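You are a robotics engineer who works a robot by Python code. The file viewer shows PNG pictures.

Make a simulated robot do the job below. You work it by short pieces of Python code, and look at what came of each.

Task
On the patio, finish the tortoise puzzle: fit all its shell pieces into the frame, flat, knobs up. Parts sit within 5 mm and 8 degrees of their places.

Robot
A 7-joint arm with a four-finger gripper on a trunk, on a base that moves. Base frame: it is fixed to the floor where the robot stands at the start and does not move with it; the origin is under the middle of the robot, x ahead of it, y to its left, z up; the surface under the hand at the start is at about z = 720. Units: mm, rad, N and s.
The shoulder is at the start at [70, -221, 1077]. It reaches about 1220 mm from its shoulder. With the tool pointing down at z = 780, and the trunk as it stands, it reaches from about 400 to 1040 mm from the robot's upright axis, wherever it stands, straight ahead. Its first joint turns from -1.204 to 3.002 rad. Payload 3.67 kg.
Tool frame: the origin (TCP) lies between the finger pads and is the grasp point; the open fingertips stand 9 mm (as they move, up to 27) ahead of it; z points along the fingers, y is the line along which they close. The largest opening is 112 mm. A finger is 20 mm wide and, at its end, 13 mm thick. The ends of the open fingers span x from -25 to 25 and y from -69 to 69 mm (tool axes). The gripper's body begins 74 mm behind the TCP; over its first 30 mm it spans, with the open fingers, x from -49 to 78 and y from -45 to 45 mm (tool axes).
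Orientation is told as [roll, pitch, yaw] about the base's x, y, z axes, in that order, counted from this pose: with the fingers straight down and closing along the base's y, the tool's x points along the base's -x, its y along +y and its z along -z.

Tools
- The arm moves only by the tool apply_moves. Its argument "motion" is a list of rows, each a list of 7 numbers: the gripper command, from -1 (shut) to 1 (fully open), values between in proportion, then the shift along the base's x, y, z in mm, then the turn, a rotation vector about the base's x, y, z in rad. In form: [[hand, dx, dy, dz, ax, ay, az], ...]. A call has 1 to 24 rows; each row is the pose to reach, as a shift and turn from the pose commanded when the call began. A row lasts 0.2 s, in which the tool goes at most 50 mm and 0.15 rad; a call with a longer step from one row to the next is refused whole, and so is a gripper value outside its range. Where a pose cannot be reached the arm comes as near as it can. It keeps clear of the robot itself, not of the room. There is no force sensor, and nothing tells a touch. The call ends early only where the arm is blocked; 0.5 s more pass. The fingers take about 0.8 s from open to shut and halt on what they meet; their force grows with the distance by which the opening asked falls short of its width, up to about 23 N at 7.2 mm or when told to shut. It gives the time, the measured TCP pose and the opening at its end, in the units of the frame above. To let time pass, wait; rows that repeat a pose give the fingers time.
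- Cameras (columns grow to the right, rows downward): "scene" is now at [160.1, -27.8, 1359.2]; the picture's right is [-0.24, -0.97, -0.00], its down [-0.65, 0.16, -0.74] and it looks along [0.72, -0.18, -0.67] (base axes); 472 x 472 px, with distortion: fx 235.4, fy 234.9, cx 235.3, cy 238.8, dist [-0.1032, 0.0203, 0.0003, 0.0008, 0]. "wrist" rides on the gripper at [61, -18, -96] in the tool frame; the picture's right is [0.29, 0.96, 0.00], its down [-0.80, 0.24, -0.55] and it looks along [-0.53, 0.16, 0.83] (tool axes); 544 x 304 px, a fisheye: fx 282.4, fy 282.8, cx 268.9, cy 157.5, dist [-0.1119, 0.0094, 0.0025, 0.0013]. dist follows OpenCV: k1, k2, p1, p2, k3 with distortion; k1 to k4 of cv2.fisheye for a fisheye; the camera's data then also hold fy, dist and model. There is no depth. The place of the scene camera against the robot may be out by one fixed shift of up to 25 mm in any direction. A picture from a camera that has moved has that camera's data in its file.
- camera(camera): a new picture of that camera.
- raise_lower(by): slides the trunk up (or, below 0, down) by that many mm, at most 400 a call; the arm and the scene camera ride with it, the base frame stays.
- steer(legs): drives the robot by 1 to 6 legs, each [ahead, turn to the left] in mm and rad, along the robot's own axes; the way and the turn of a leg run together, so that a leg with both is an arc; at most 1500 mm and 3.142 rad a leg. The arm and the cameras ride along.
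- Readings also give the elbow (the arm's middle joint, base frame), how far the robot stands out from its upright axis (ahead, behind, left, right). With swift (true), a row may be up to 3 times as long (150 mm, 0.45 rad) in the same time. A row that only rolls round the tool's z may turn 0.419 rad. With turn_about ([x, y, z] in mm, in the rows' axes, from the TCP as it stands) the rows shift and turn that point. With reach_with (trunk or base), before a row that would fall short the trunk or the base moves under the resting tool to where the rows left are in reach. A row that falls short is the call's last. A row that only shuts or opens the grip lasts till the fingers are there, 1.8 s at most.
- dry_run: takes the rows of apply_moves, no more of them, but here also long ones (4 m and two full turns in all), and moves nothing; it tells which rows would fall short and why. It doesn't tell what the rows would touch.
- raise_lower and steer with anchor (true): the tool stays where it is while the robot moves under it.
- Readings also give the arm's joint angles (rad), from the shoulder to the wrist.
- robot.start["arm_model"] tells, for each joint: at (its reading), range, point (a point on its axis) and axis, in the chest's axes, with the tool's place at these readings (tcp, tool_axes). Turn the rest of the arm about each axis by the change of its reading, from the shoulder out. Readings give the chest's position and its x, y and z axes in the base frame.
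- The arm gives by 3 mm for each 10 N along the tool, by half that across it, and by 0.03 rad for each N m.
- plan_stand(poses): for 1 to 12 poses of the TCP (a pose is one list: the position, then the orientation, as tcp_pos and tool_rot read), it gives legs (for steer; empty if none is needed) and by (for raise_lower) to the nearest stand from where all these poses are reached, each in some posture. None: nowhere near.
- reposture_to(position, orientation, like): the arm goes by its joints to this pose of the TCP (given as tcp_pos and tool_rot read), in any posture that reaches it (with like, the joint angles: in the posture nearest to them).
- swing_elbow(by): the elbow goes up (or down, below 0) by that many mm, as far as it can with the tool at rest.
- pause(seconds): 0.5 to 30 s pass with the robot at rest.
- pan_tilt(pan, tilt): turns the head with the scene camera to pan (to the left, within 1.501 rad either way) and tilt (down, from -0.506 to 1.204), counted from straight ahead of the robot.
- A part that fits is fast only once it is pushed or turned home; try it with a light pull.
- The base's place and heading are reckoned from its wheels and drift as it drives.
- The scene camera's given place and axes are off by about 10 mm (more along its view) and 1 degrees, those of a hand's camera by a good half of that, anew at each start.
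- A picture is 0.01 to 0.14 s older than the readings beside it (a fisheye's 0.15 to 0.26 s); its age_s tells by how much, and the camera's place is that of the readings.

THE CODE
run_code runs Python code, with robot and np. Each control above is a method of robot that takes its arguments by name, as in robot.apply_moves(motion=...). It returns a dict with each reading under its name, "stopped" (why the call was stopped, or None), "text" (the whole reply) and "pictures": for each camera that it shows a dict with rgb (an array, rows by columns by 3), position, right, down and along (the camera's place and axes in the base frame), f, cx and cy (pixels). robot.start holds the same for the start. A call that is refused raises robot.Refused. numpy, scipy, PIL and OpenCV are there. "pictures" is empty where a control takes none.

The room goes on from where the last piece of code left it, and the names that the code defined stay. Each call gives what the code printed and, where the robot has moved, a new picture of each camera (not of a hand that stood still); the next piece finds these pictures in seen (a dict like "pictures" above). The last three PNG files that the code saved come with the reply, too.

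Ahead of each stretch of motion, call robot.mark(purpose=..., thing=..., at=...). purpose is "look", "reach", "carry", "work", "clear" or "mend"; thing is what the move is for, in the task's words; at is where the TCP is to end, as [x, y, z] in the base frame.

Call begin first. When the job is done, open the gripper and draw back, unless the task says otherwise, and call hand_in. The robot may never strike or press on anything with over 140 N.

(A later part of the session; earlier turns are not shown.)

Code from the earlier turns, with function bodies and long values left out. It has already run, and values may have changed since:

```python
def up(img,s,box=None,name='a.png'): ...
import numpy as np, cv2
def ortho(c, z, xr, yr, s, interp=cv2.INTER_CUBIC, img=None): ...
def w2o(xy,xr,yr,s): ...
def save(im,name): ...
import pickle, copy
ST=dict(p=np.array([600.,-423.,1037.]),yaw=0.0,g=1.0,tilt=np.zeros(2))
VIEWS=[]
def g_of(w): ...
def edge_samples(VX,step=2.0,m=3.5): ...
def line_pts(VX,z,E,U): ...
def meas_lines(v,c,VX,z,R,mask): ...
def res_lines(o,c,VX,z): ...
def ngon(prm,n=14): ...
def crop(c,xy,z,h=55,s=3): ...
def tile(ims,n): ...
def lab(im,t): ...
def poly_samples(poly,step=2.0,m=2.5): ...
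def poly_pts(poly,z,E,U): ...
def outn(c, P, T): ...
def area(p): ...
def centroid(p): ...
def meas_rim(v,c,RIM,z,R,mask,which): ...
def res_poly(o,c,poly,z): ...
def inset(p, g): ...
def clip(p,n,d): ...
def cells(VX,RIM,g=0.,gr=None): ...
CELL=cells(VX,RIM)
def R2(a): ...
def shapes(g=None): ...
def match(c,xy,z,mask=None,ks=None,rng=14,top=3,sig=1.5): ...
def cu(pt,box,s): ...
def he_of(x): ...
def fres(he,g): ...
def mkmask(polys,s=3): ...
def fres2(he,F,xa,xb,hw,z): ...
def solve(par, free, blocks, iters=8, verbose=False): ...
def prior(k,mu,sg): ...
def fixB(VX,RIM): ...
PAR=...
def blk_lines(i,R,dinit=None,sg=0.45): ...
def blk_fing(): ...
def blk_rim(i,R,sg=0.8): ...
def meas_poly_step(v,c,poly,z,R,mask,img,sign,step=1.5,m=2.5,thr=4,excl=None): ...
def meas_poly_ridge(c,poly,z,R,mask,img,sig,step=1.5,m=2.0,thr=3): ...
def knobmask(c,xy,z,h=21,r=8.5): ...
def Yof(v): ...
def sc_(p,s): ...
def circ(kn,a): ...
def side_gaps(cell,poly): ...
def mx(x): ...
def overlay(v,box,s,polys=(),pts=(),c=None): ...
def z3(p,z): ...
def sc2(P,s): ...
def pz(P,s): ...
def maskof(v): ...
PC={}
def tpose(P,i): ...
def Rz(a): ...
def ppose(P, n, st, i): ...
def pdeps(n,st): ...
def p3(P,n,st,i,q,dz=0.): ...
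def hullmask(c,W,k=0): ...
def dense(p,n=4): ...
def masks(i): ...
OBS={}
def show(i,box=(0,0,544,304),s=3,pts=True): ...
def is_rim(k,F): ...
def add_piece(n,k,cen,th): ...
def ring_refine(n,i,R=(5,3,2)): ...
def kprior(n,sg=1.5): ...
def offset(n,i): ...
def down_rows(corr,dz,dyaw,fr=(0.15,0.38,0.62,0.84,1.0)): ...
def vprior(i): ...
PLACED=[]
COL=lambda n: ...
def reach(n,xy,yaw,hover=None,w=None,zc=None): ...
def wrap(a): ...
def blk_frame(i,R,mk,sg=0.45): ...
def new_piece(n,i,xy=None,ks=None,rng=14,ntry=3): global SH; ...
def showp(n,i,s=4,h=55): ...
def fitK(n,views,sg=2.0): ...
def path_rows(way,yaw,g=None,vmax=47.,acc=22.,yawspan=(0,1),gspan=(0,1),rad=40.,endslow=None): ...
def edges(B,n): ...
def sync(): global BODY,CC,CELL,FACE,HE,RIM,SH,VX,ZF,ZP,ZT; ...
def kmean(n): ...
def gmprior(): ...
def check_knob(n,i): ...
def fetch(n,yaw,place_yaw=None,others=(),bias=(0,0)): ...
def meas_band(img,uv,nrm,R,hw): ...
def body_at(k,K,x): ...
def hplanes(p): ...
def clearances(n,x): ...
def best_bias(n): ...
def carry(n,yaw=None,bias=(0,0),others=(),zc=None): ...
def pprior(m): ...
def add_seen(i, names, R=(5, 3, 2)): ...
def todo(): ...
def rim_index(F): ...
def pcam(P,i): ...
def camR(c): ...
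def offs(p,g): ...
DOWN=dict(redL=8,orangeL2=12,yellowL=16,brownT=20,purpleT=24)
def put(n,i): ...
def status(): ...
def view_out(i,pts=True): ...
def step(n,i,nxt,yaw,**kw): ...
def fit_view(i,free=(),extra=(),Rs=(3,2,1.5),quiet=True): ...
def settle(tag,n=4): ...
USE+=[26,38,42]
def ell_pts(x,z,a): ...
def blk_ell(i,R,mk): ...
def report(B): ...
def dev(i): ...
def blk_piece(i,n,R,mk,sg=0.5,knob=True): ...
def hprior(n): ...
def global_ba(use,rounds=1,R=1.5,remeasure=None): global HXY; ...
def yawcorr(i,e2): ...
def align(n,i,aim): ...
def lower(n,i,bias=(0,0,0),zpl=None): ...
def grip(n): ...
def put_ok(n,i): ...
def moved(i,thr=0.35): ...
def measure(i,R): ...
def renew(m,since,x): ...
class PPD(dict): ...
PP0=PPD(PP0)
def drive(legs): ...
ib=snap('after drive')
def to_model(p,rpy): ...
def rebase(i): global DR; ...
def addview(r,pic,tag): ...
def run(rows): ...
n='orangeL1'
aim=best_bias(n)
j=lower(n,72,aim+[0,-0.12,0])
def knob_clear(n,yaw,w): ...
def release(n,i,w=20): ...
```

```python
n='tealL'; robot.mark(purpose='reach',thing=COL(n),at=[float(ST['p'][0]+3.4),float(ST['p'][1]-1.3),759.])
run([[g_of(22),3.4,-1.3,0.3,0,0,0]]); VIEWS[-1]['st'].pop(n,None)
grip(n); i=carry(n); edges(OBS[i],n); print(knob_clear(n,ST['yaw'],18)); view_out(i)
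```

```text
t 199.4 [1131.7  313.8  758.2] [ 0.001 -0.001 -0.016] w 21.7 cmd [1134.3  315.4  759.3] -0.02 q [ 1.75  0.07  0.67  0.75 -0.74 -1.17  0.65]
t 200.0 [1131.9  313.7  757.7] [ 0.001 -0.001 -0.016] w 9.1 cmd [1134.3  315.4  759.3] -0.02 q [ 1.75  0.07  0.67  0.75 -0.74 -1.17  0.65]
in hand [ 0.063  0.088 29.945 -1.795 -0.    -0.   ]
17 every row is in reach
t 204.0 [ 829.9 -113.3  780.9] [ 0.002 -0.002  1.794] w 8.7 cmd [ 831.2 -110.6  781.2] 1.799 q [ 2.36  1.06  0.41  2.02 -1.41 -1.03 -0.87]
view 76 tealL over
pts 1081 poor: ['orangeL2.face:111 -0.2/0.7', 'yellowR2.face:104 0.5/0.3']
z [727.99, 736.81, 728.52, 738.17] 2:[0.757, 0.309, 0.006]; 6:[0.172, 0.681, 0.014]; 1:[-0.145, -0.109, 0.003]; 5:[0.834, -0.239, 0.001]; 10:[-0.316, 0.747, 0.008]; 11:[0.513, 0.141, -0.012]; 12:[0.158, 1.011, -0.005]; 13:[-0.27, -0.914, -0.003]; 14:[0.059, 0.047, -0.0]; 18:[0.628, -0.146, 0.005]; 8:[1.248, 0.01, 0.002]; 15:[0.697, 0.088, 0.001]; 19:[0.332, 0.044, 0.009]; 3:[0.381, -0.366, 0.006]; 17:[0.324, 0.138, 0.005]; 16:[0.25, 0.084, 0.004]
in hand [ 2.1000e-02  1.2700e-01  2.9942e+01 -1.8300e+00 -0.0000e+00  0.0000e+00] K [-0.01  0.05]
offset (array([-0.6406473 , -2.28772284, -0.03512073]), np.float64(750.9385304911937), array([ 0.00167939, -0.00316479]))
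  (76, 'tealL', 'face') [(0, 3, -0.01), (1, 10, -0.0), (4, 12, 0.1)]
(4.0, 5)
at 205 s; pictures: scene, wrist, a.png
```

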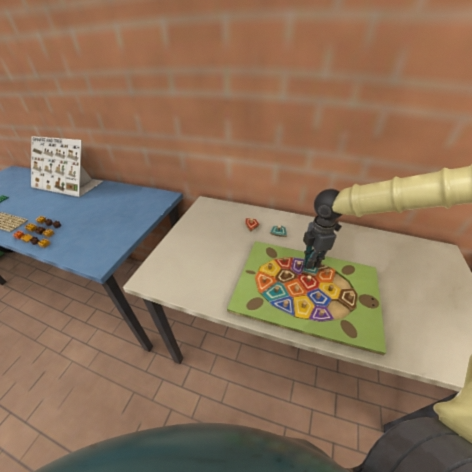

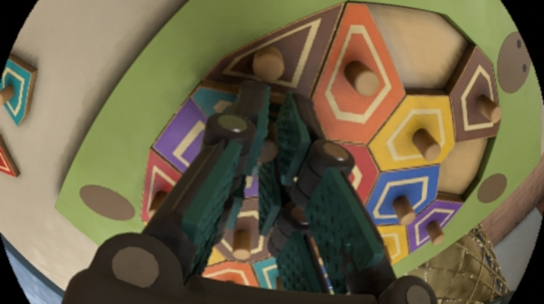

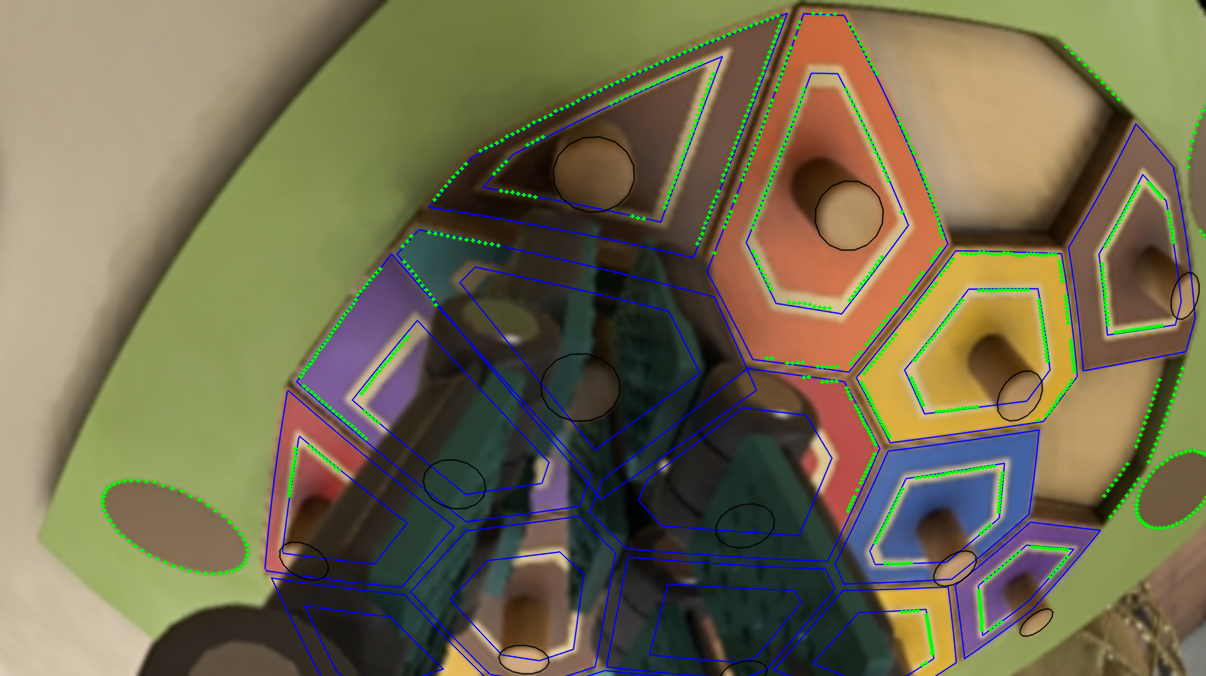

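```python
o_=np.array([-0.5,-1.8,0]); ST['p']=ST['p']+o_
for k in range(ib,len(VIEWS)): VIEWS[k]['cmd']['p']=VIEWS[k]['cmd']['p']+o_
fit_view(76,['pp_'+m for m in PLACED],[pprior(m) for m in PLACED]); aim=best_bias(n); j=align(n,76,aim); print(dev(76).round(3),dev(j).round(3))
box=(180,65,330,150); f=lambda im:np.clip(255*(im/255.)**0.6,0,255)
save(np.hstack([f(overlay(VIEWS[j],box,5)),f(show(j,box,5,False))]),'a.png')
```

```text
aim [0.313 0.086 0.007] {'rim': 0.95, 3: 0.88, 5: 1.53, 6: 0.87, 17: 0.97}
t 205.1 [ 830.6 -110.7  780. ] [ 0.002 -0.004  1.838] w 8.7 cmd [ 831.7 -110.   779.4] 1.84 q [ 2.35  1.05  0.42  2.02 -1.41 -1.03 -0.91]
view 77 tealL lined
lined up [0.076 0.599 0.009] clear 0.69 play {'rim': 1.3, 3: 0.46, 5: 2.09, 6: 1.19, 17: 0.47}
[ 0.072 -0.516 -0.293 -0.004] [-0.173  0.01  -0.604 -0.001]
at 206 s; pictures: scene, wrist, a.png
```

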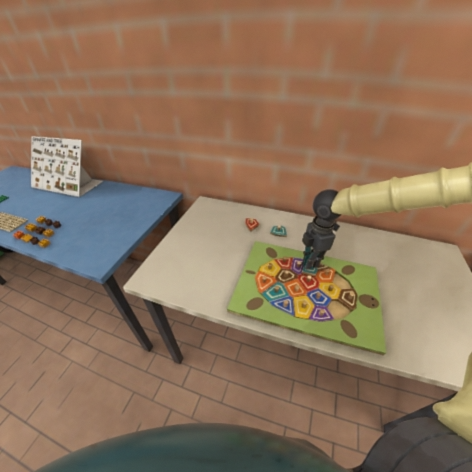

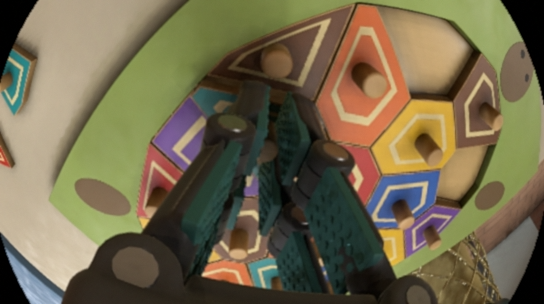

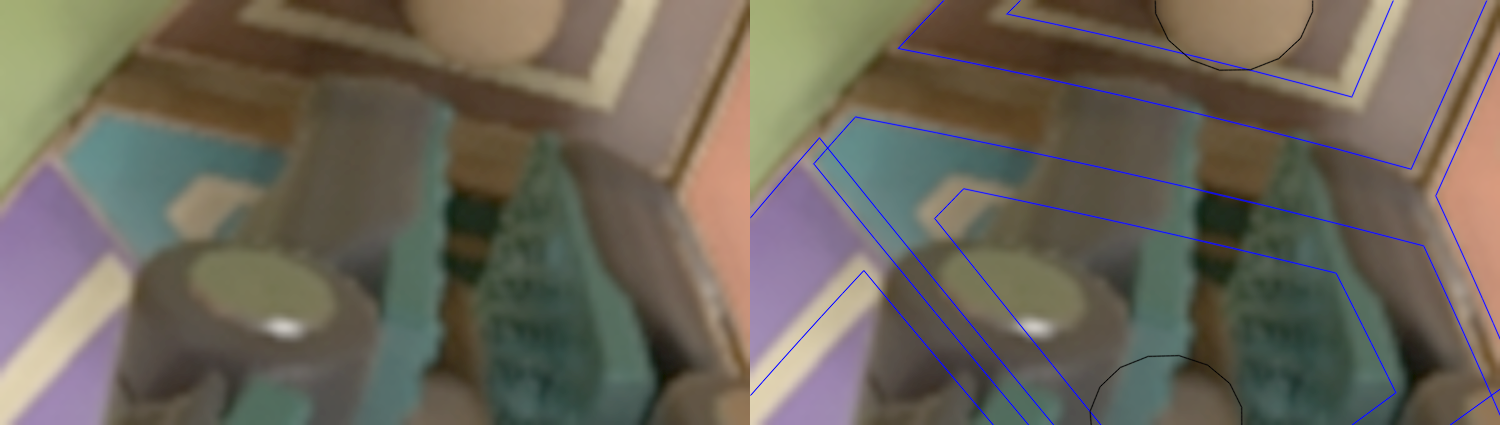

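```python
j=lower(n,77,aim+[0,-0.1,0]); print({k:round(float(s.min()),2) for k,s in clearances(n,offset(n,j)[0]).items()}); report(OBS[j]); status(); view_out(j,False)
```

```text
corr [ 0.237 -0.613 -0.2    0.     0.     0.   ]
t 206.8 [ 832.  -110.3  768.1] [ 0.002 -0.004  1.838] w 8.7 cmd [ 831.9 -110.7  766.9] 1.84 q [ 2.33  1.05  0.41  2.02 -1.42 -1.01 -0.91]
view 78 tealL down
offset [ 0.749 -0.05   0.009] above neighbours -0.47 [ 0.0028 -0.0037]
slip [-0.345  0.393  0.018 -0.008 -0.     0.   ]
{'rim': 0.5, 3: 0.7, 5: 1.25, 6: 0.98, 17: 1.19}
pts 1115 poor: ['tealL.face:26 0.7/0.3', 'yellowR2.face:114 0.5/0.3']
z [727.99, 736.81, 728.52, 738.17] 2:[0.747, 0.331, 0.006]; 6:[0.278, 0.526, 0.011]; 1:[-0.145, -0.109, 0.003]; 5:[0.866, -0.197, 0.003]; 10:[-0.302, 0.858, 0.007]; 11:[0.335, 0.019, -0.01]; 12:[0.158, 1.011, -0.005]; 13:[-0.27, -0.914, -0.003]; 14:[0.059, 0.047, -0.0]; 18:[0.548, -0.27, 0.005]; 8:[1.276, 0.018, 0.003]; 15:[0.697, 0.088, 0.001]; 19:[0.342, 0.042, 0.011]; 3:[0.385, -0.331, 0.005]; 17:[0.689, 0.125, 0.005]; 16:[0.25, 0.084, 0.004]
at 207 s; pictures: scene, wrist, a.png
```

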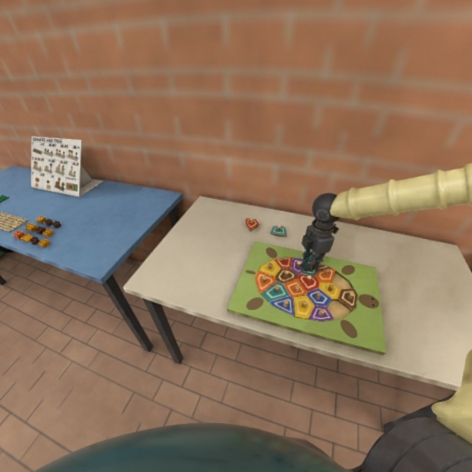

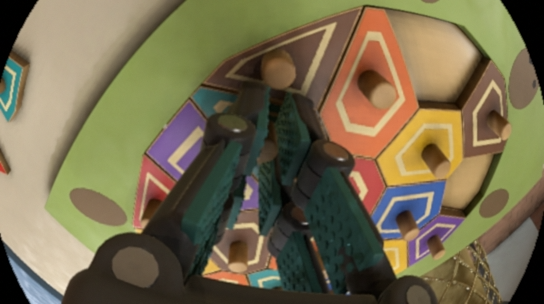

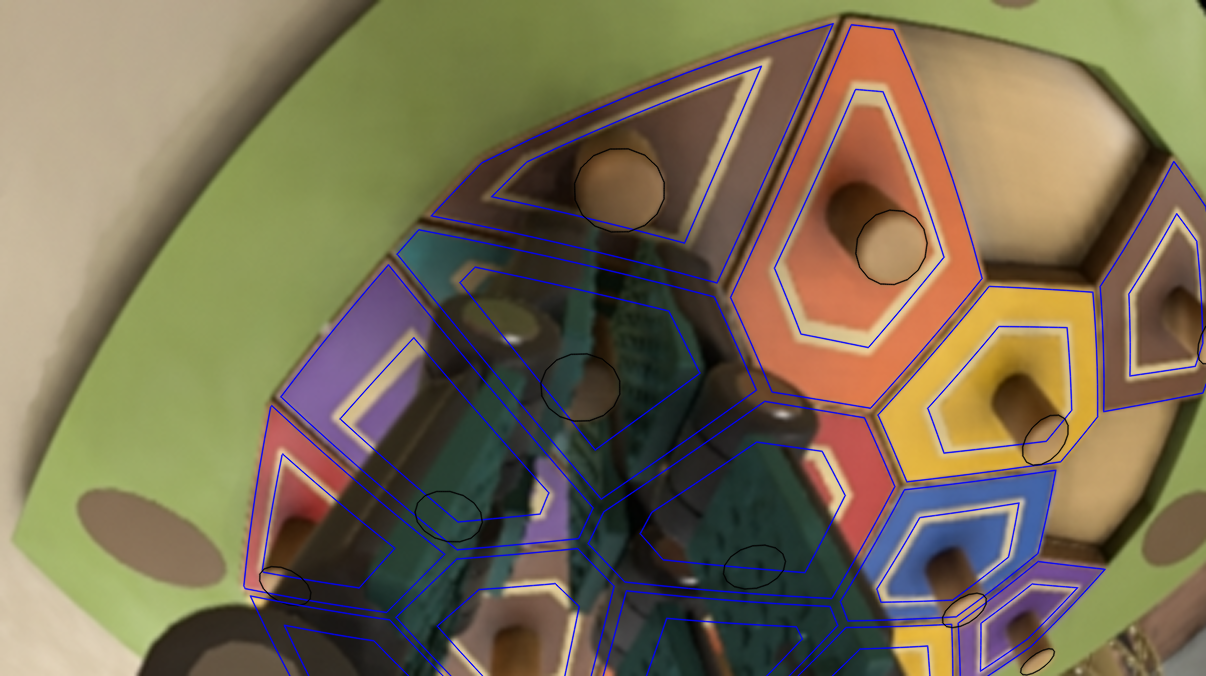

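```python
renew('orangeL2',78,PAR['pp_orangeL2']); renew('redR',78,PAR['pp_redR'])
release('tealL',78,18)
i=fetch('redT',1.72)
```

```text
t 208.0 [ 832.3 -110.2  766.9] [ 0.002 -0.004  1.838] w 17.8 cmd [ 831.9 -110.7  766.9] 1.84 q [ 2.33  1.05  0.41  2.02 -1.42 -1.01 -0.9 ]
13 every row is in reach
t 211.1 [1103.6   81.2  757.6] [ 0.003 -0.002  1.725] w 29.3 cmd [1104.8   80.5  759. ] 1.72 q [ 1.87  0.5   0.73  1.19 -1.   -1.08 -1.08]
knob off [ 0.1 -1.6] turn 0.001 inliers 51 / 54
t 211.6 [1104.7   79.4  758. ] [ 0.003 -0.004  1.723] w 8.6 cmd [1104.8   80.5  759. ] 1.72 q [ 1.87  0.5   0.73  1.18 -1.   -1.08 -1.08]
in hand [ 7.3100e-01 -1.8300e-01  3.0591e+01  1.2020e+00 -0.0000e+00 -1.0000e-03]
23 every row is in reach
t 216.7 [ 767.9 -206.6  779.3] [ 0.    -0.003 -1.208] w 8.6 cmd [ 768.2 -207.4  781.2] -1.206 q [ 2.61  0.59 -0.3   2.12 -0.83 -0.44  1.62]
view 81 redT over
pts 1193 poor: ['brownT.ring:73 -0.4/0.7', 'purpleR.ring:64 0.0/0.7']
z [727.97, 736.78, 728.54, 738.14] 2:[0.789, 0.321, 0.007]; 6:[0.283, 0.368, 0.011]; 1:[-0.139, -0.116, 0.003]; 5:[0.841, -0.191, 0.002]; 10:[-0.281, 0.749, 0.008]; 11:[0.536, 0.134, -0.012]; 12:[0.183, 0.994, -0.005]; 13:[-0.261, -0.929, -0.003]; 14:[0.065, 0.024, -0.0]; 18:[0.643, -0.142, 0.005]; 8:[1.313, 0.042, 0.001]; 15:[0.721, 0.084, 0.001]; 19:[0.344, 0.07, 0.009]; 3:[0.449, -0.32, 0.005]; 17:[0.591, -0.053, 0.0]; 16:[0.268, 0.072, 0.004]; 4:[1.114, -0.06, 0.002]
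in hand [ 2.1100e-01  8.8000e-02  3.0061e+01  1.1810e+00  0.0000e+00 -1.0000e-03] K [0.05 0.01]
offset (array([ 0.74061216, -0.09860105, -0.02695345]), np.float64(750.0670445262646), array([-0.00398678,  0.00649044]))
  (81, 'redT', 'face') [(0, 2, -0.27), (2, 5, 0.08), (3, 24, -0.12), (4, 27, -0.02)]
at 217 s; pictures: scene, wrist, a.png
```

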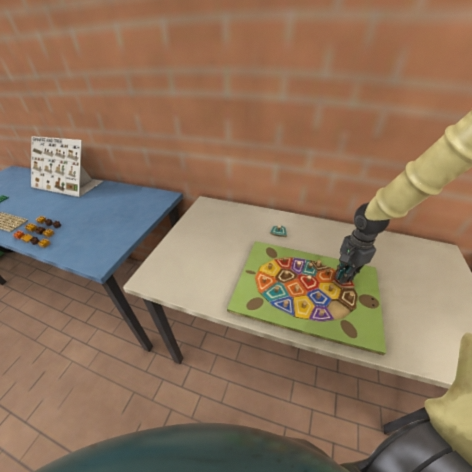

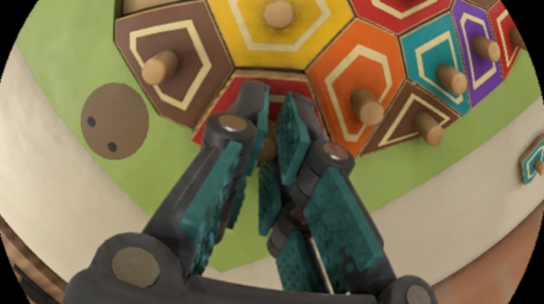

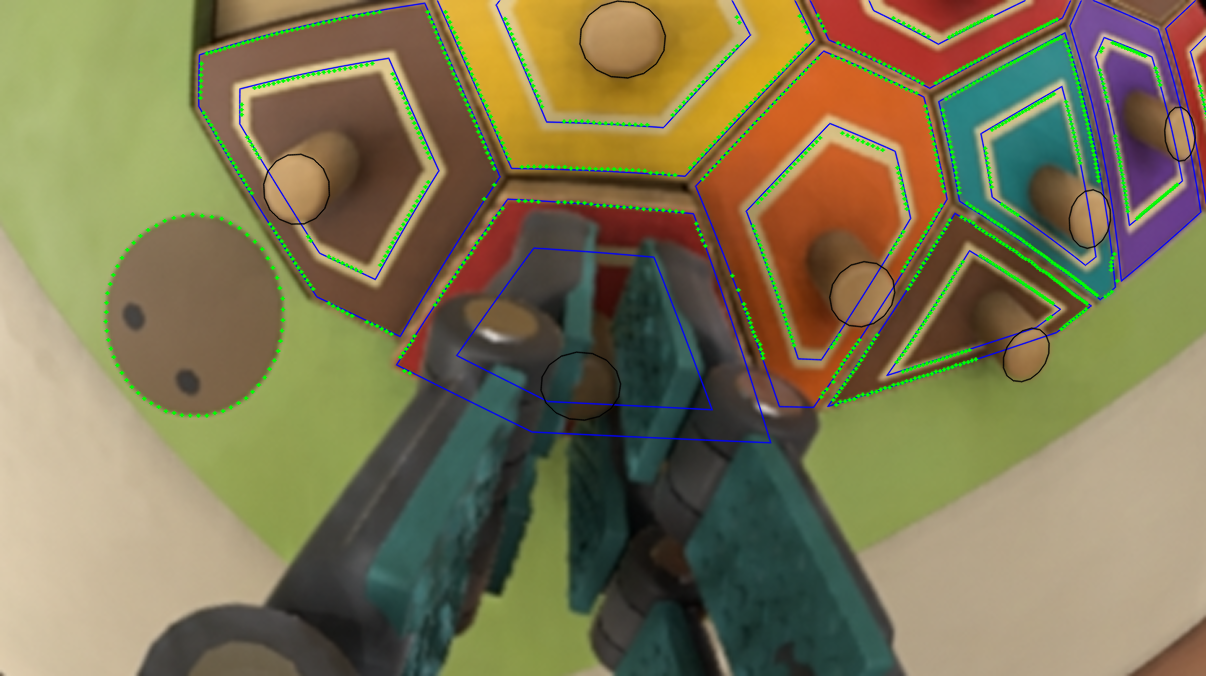

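```python
mv=moved(81,0.25)
for m,x in mv.items(): renew(m,79,x)
global_ba(USE,1,remeasure=[81]); status(); measure(81,1.5); report(OBS[81]); n='redT'; print(offset(n,81))
j,ok=put_ok(n,81); print(ok); view_out(j,False)
```

```text
redL 2 [ 0.13  -0.063  0.001] [0.204 0.177 0.006]
  brownT 5 [-0.443  0.255  0.   ] [0.109 0.108 0.003]
  purpleR 3 [ 0.224  0.103 -0.003] [0.137 0.126 0.004]
z [727.98, 736.79, 728.52, 738.14] 2:[0.785, 0.313, 0.007]; 6:[0.223, 0.459, 0.011]; 1:[-0.139, -0.132, 0.003]; 5:[0.308, 0.2, 0.001]; 10:[-0.279, 0.745, 0.008]; 11:[0.548, 0.12, -0.012]; 12:[0.193, 0.98, -0.005]; 13:[-0.251, -0.946, -0.003]; 14:[0.069, 0.012, 0.0]; 18:[0.636, -0.153, 0.005]; 8:[1.297, 0.049, 0.001]; 15:[0.721, 0.069, 0.001]; 19:[0.322, 0.077, 0.009]; 3:[0.634, -0.028, 0.0]; 17:[0.491, 0.069, 0.001]; 16:[0.264, 0.06, 0.004]; 4:[0.966, 0.107, 0.001]
pts 1192 poor: []
(array([ 0.76089211, -0.00141704, -0.02548538]), np.float64(749.9381240843593), array([0.00068526, 0.00247822]))
aim [0.892 0.183 0.001] {'rim': 0.81, 6: 0.85, 8: 0.8, 19: 1.27}
corr [ 0.659 -0.14  -0.295  0.     0.     0.03 ]
t 218.4 [ 768.4 -207.6  769. ] [ 1.00e-03 -1.00e-03 -1.18e+00] w 8.6 cmd [ 768.8 -207.5  766.9] -1.176 q [ 2.58  0.59 -0.3   2.12 -0.84 -0.41  1.61]
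view 82 redT down
offset [0.454 0.109 0.001] above neighbours 0.04 [0.0008 0.0005]
slip [-0.179  0.094  0.111 -0.001 -0.     0.   ]
play {'rim': 1.01, 6: 1.12, 8: 0.55, 19: 0.99}
True
at 219 s; pictures: scene, wrist, a.png
```

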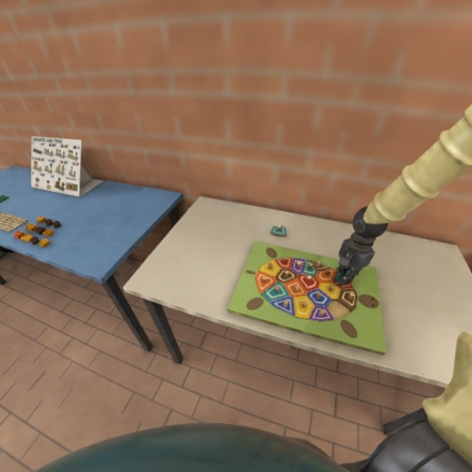

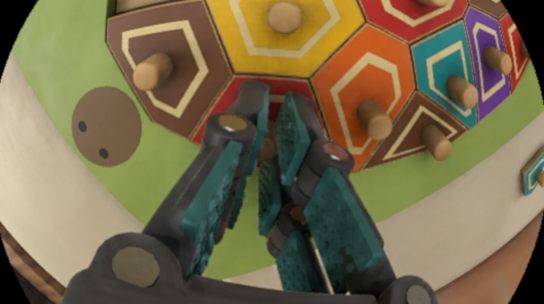

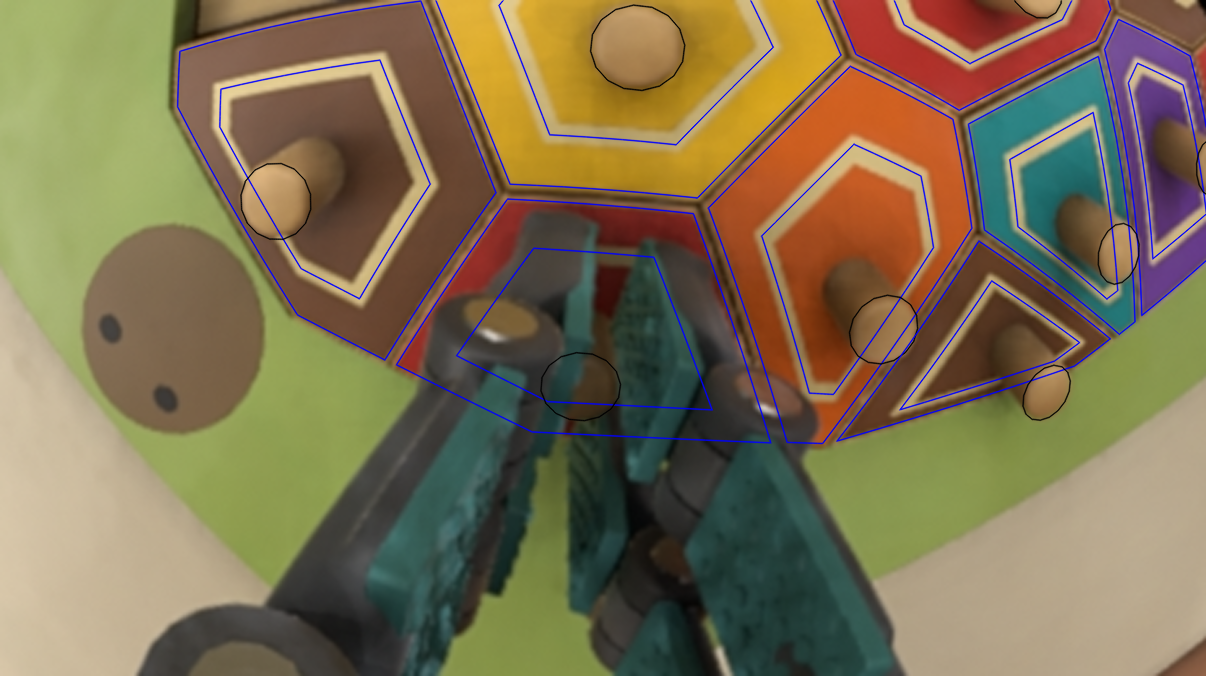

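```python
release('redT',82)
i=fetch('tealT',-0.75)
```

```text
t 219.4 [ 767.8 -207.8  767.1] [-1.000e-03  0.000e+00 -1.175e+00] w 19.9 cmd [ 768.8 -207.5  766.9] -1.176 q [ 2.58  0.59 -0.3   2.12 -0.84 -0.41  1.6 ]
13 every row is in reach
t 222.6 [1054.3  -33.7  756.9] [ 0.    -0.001 -0.749] w 29.7 cmd [1053.3  -33.   759. ] -0.75 q [ 2.1   0.49  0.28  1.4  -0.69 -0.83  1.19]
knob off [ 1.  -1.2] turn 0.0 inliers 56 / 56
t 223.4 [1054.7  -33.2  757.2] [ 0.     0.001 -0.749] w 8.9 cmd [1053.3  -33.   759. ] -0.75 q [ 2.1   0.49  0.28  1.4  -0.69 -0.83  1.19]
in hand [ 1.0400e-01 -3.3300e-01  2.9765e+01  1.3000e-02  0.0000e+00 -0.0000e+00]
15 every row is in reach
t 226.9 [ 666.7 -162.5  780.9] [ 0.001 -0.002 -0.008] w 8.9 cmd [ 667.6 -161.2  781.2] -0.009 q [ 2.74  0.72 -0.28  2.37 -1.38 -0.5   0.98]
view 85 tealT over
pts 739 poor: []
z [727.98, 736.79, 728.52, 738.13] 2:[0.788, 0.312, 0.007]; 6:[0.141, 0.51, 0.012]; 1:[-0.132, -0.13, 0.003]; 5:[0.274, 0.224, 0.002]; 10:[-0.307, 0.74, 0.008]; 11:[0.536, 0.12, -0.012]; 12:[0.187, 0.984, -0.005]; 13:[-0.25, -0.944, -0.003]; 14:[0.071, 0.014, 0.0]; 18:[0.623, -0.153, 0.005]; 8:[1.234, 0.039, 0.0]; 15:[0.714, 0.069, 0.001]; 19:[0.31, 0.075, 0.009]; 3:[0.607, 0.028, 0.001]; 17:[0.435, 0.036, -0.0]; 16:[0.358, -0.025, 0.004]; 4:[0.9, 0.113, -0.0]; 7:[0.533, -0.088, 0.004]
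in hand [-9.0000e-03 -6.2000e-02  3.0166e+01  1.4000e-02 -1.0000e-03 -0.0000e+00] K [-0.07 -0.15]
offset (array([ 0.17021453, -0.63664091,  0.00798083]), np.float64(749.4516959143083), array([-0.00061913, -0.00171329]))
  (85, 'tealT', 'face') [(0, 17, 0.11), (1, 30, -0.06), (2, 13, 0.04), (5, 9, 0.11)]
at 227 s; pictures: scene, wrist, a.png
```

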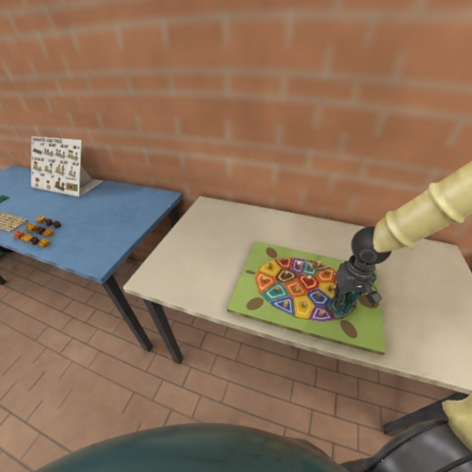

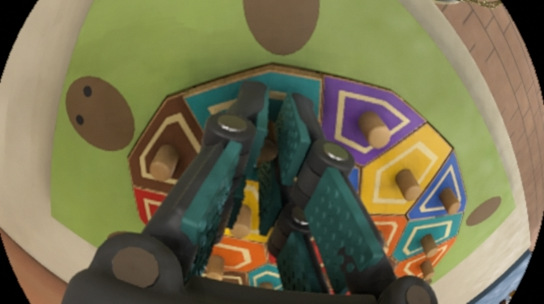

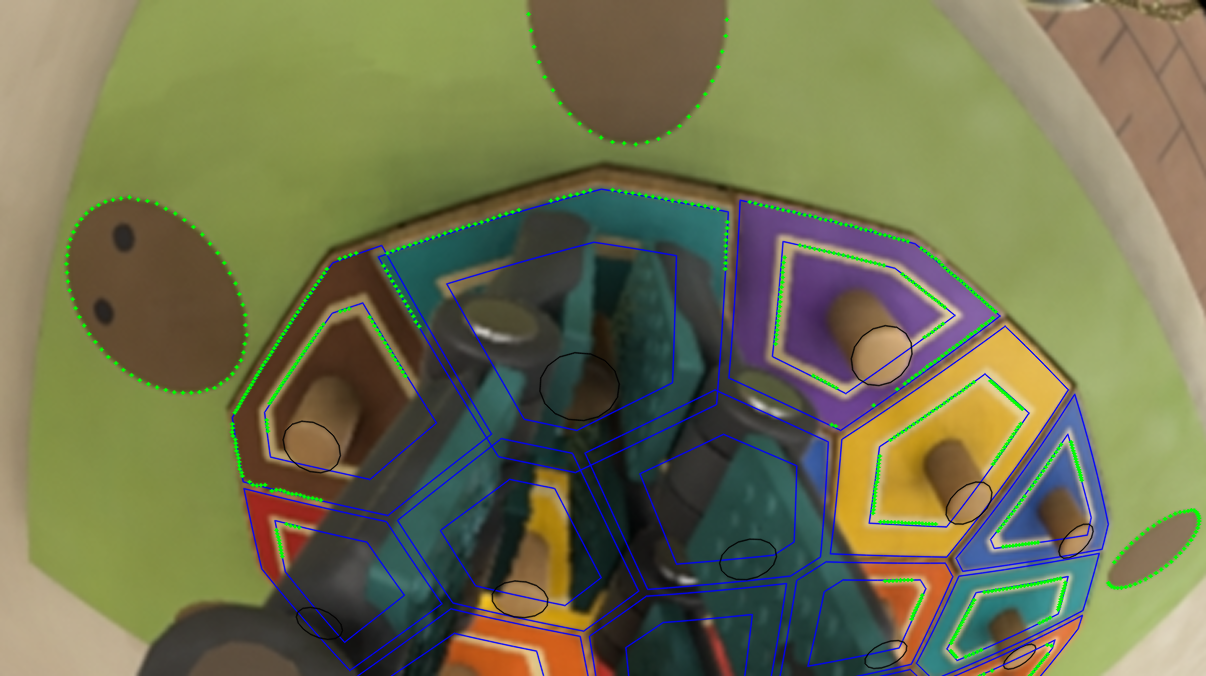

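```python
n='tealT'; j,ok=put_ok(n,85); print(ok)
if ok:
    release(n,j); p=ST['p'].copy(); end=[680.,-95.,960.]
    rows=path_rows([[p[0],p[1],860.],end],-0.15,g=1.0,rad=40,acc=14,yawspan=(0.2,1),gspan=(0.22,0.9))
    d=robot.dry_run(motion=rows)['text']; print(d); assert 'every row' in d
    robot.mark(purpose='clear',thing='tortoise puzzle',at=end)
    run(rows); k=settle('final',6); VIEWS[k]['st']={m:'placed' for m in PLACED}
    up(VIEWS[k]['rgb'],3,None,'a.png')
```

```text
aim [0.066 0.017 0.   ] {'rim': 1.26, 8: 1.93, 10: 1.78, 18: 1.4, 19: 1.39}
corr [-0.018  0.406 -0.2    0.     0.    -0.007]
t 228.5 [ 667.8 -161.   768.1] [ 0.     0.    -0.017] w 8.9 cmd [ 667.6 -160.8  766.9] -0.017 q [ 2.7   0.71 -0.28  2.37 -1.41 -0.48  1.02]
view 86 tealT down
offset [ 1.08e+00 -5.44e-01 -1.00e-03] above neighbours -0.57 [-0.0007 -0.0018]
slip [-0.142 -0.005  0.17  -0.    -0.    -0.   ]
play {'rim': 1.8, 8: 0.72, 10: 2.61, 18: 1.12, 19: 0.4}
True
t 229.6 [ 666.8 -161.2  767.7] [ 0.    -0.002 -0.017] w 20.2 cmd [ 667.6 -160.8  766.9] -0.017 q [ 2.7   0.71 -0.28  2.37 -1.42 -0.47  1.02]
every row is in reach
t 231.7 [681.  -95.6 960.3] [ 0.    -0.004 -0.152] w 112.0 cmd [680. -95. 960.] -0.15 q [ 2.96  0.21 -0.29  2.36 -0.28 -0.56  0.29]
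view 87 final
at 232 s; pictures: scene, wrist, a.png
```

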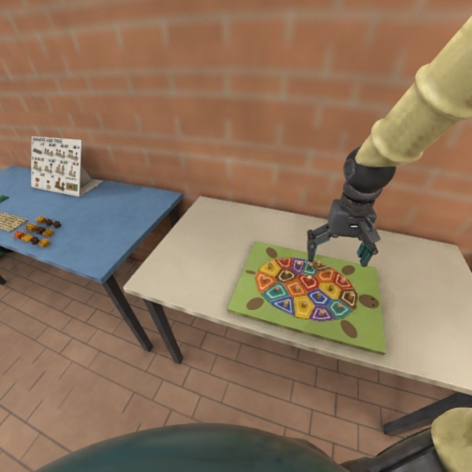

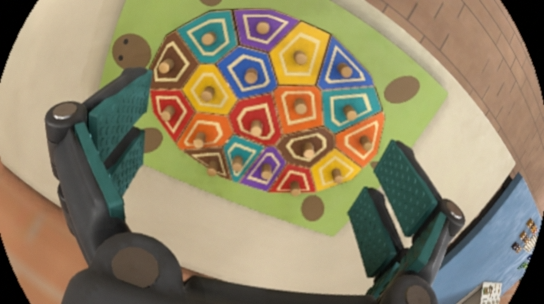

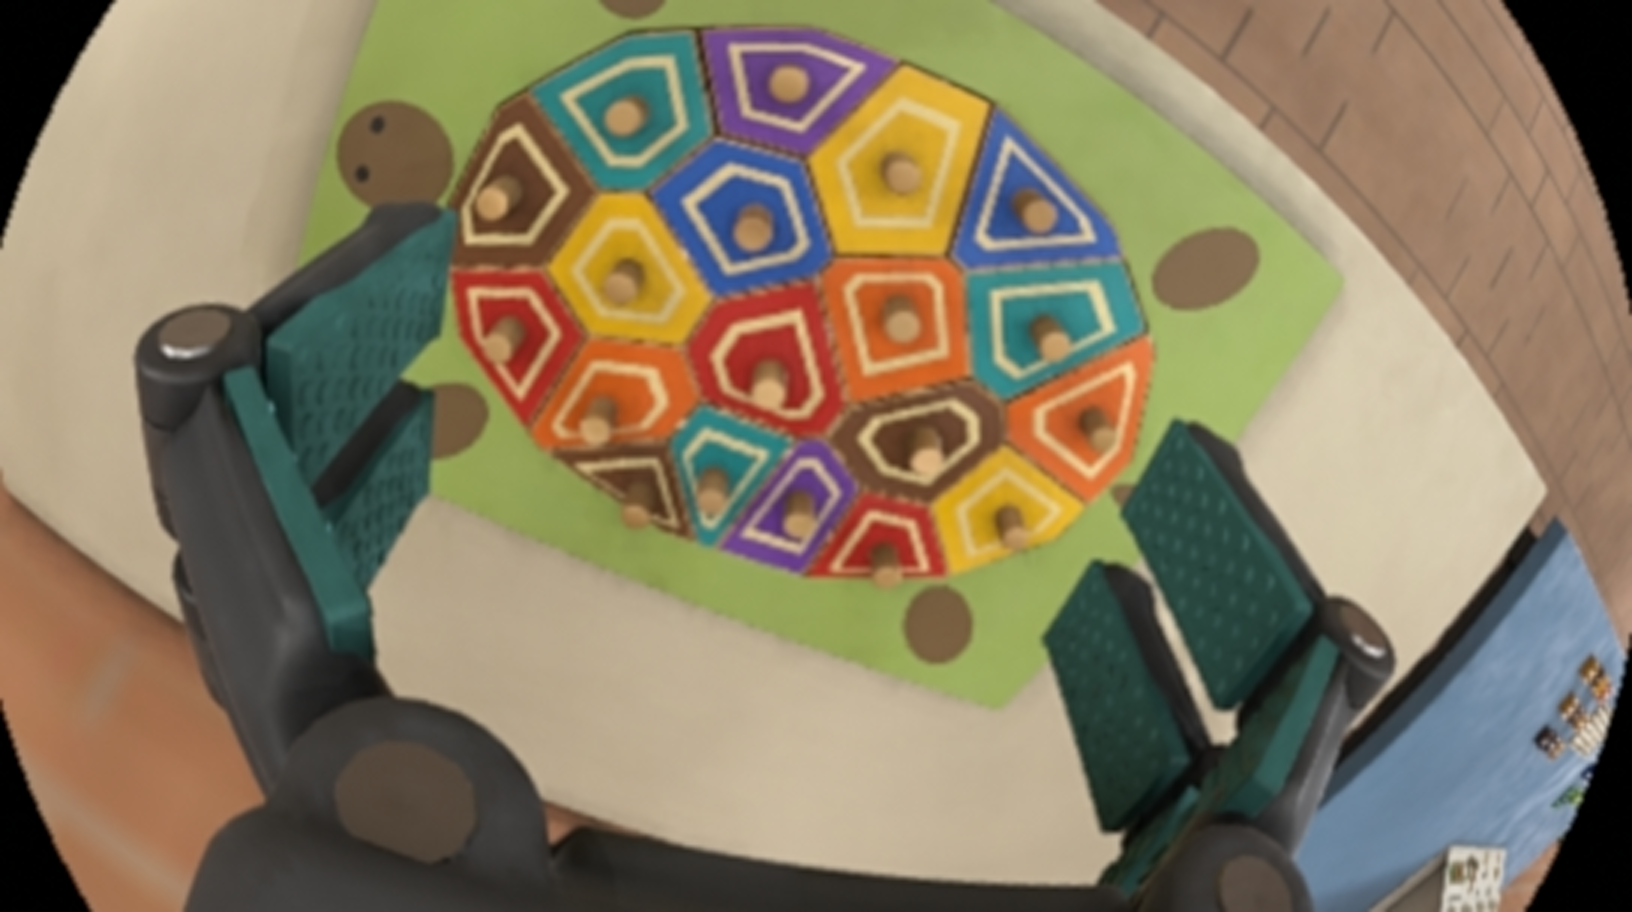

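```python
fit_view(k,Rs=(4,2.5,1.5)); P2=copy.deepcopy(PAR)
B=measure(k,2)+[vprior(k)]+[prior('pp_'+m,PAR['pp_'+m],np.array([1,1,0.03])) for m in PLACED]
solve(P2,['d%d'%k]+['pp_'+m for m in PLACED],B,iters=10)
for m in sorted(PLACED,key=lambda m:PC[m]['cell']):
    r=np.concatenate([b[0](P2)*b[0].sg for b in OBS[k] if b[0].tag[1]==m]); x=P2['pp_'+m]
    print(PC[m]['cell'],m,'off %.1f mm, %.1f deg; %d points, rms %.2f px'%(np.linalg.norm(x[:2]),np.degrees(x[2]),len(r),np.sqrt((r**2).mean())))
print(len(PLACED),sorted(PC[m]['cell'] for m in PLACED)==list(range(1,20)))
xr=(610,900); yr=(-260,105); im=ortho(pcam(P2,k),P2['zq'][0],xr,yr,3).copy()
for p in CELL.values(): cv2.polylines(im,[np.round(w2o(p,xr,yr,3)*16).astype(np.int32)],True,(255,255,255),1,cv2.LINE_AA,4)
save(im,'a.png')
```

```text
1 yellowL off 0.3 mm, 0.2 deg; 39 points, rms 0.06 px
2 redL off 0.9 mm, 0.6 deg; 34 points, rms 0.07 px
3 purpleR off 0.5 mm, -0.1 deg; 25 points, rms 0.07 px
4 tealL off 0.8 mm, -0.0 deg; 24 points, rms 0.10 px
5 brownT off 0.2 mm, 0.1 deg; 24 points, rms 0.13 px
6 orangeL2 off 0.4 mm, 0.5 deg; 36 points, rms 0.10 px
7 redT off 0.6 mm, -0.0 deg; 41 points, rms 0.08 px
8 brownR2 off 0.9 mm, -0.3 deg; 42 points, rms 0.04 px
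9 tealT off 1.0 mm, -0.1 deg; 50 points, rms 0.05 px
10 purpleT off 0.9 mm, 0.6 deg; 53 points, rms 0.06 px
11 yellowR1 off 0.1 mm, -0.4 deg; 62 points, rms 0.07 px
12 blueR2 off 1.0 mm, -0.5 deg; 42 points, rms 0.06 px
13 tealR off 0.9 mm, -0.2 deg; 49 points, rms 0.08 px
14 orangeR off 0.1 mm, -0.1 deg; 44 points, rms 0.04 px
15 brownR1 off 0.7 mm, -0.0 deg; 35 points, rms 0.05 px
16 orangeL1 off 0.4 mm, 0.3 deg; 52 points, rms 0.09 px
17 redR off 0.3 mm, -0.1 deg; 41 points, rms 0.08 px
18 blueR1 off 0.5 mm, 0.2 deg; 47 points, rms 0.05 px
19 yellowR2 off 0.3 mm, 0.3 deg; 38 points, rms 0.06 px
19 True
at 232 s; pictures: a.png
```

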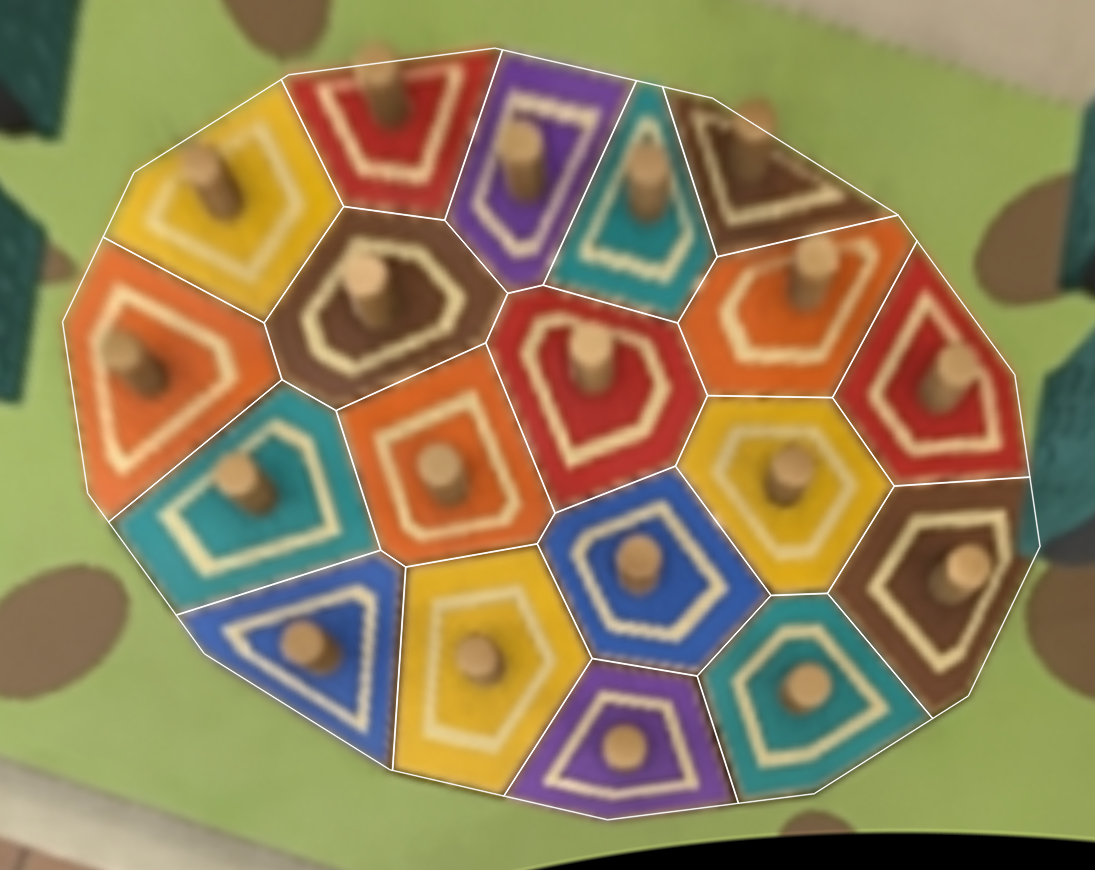

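Request:
hand_in()

```text
Handed in.
```

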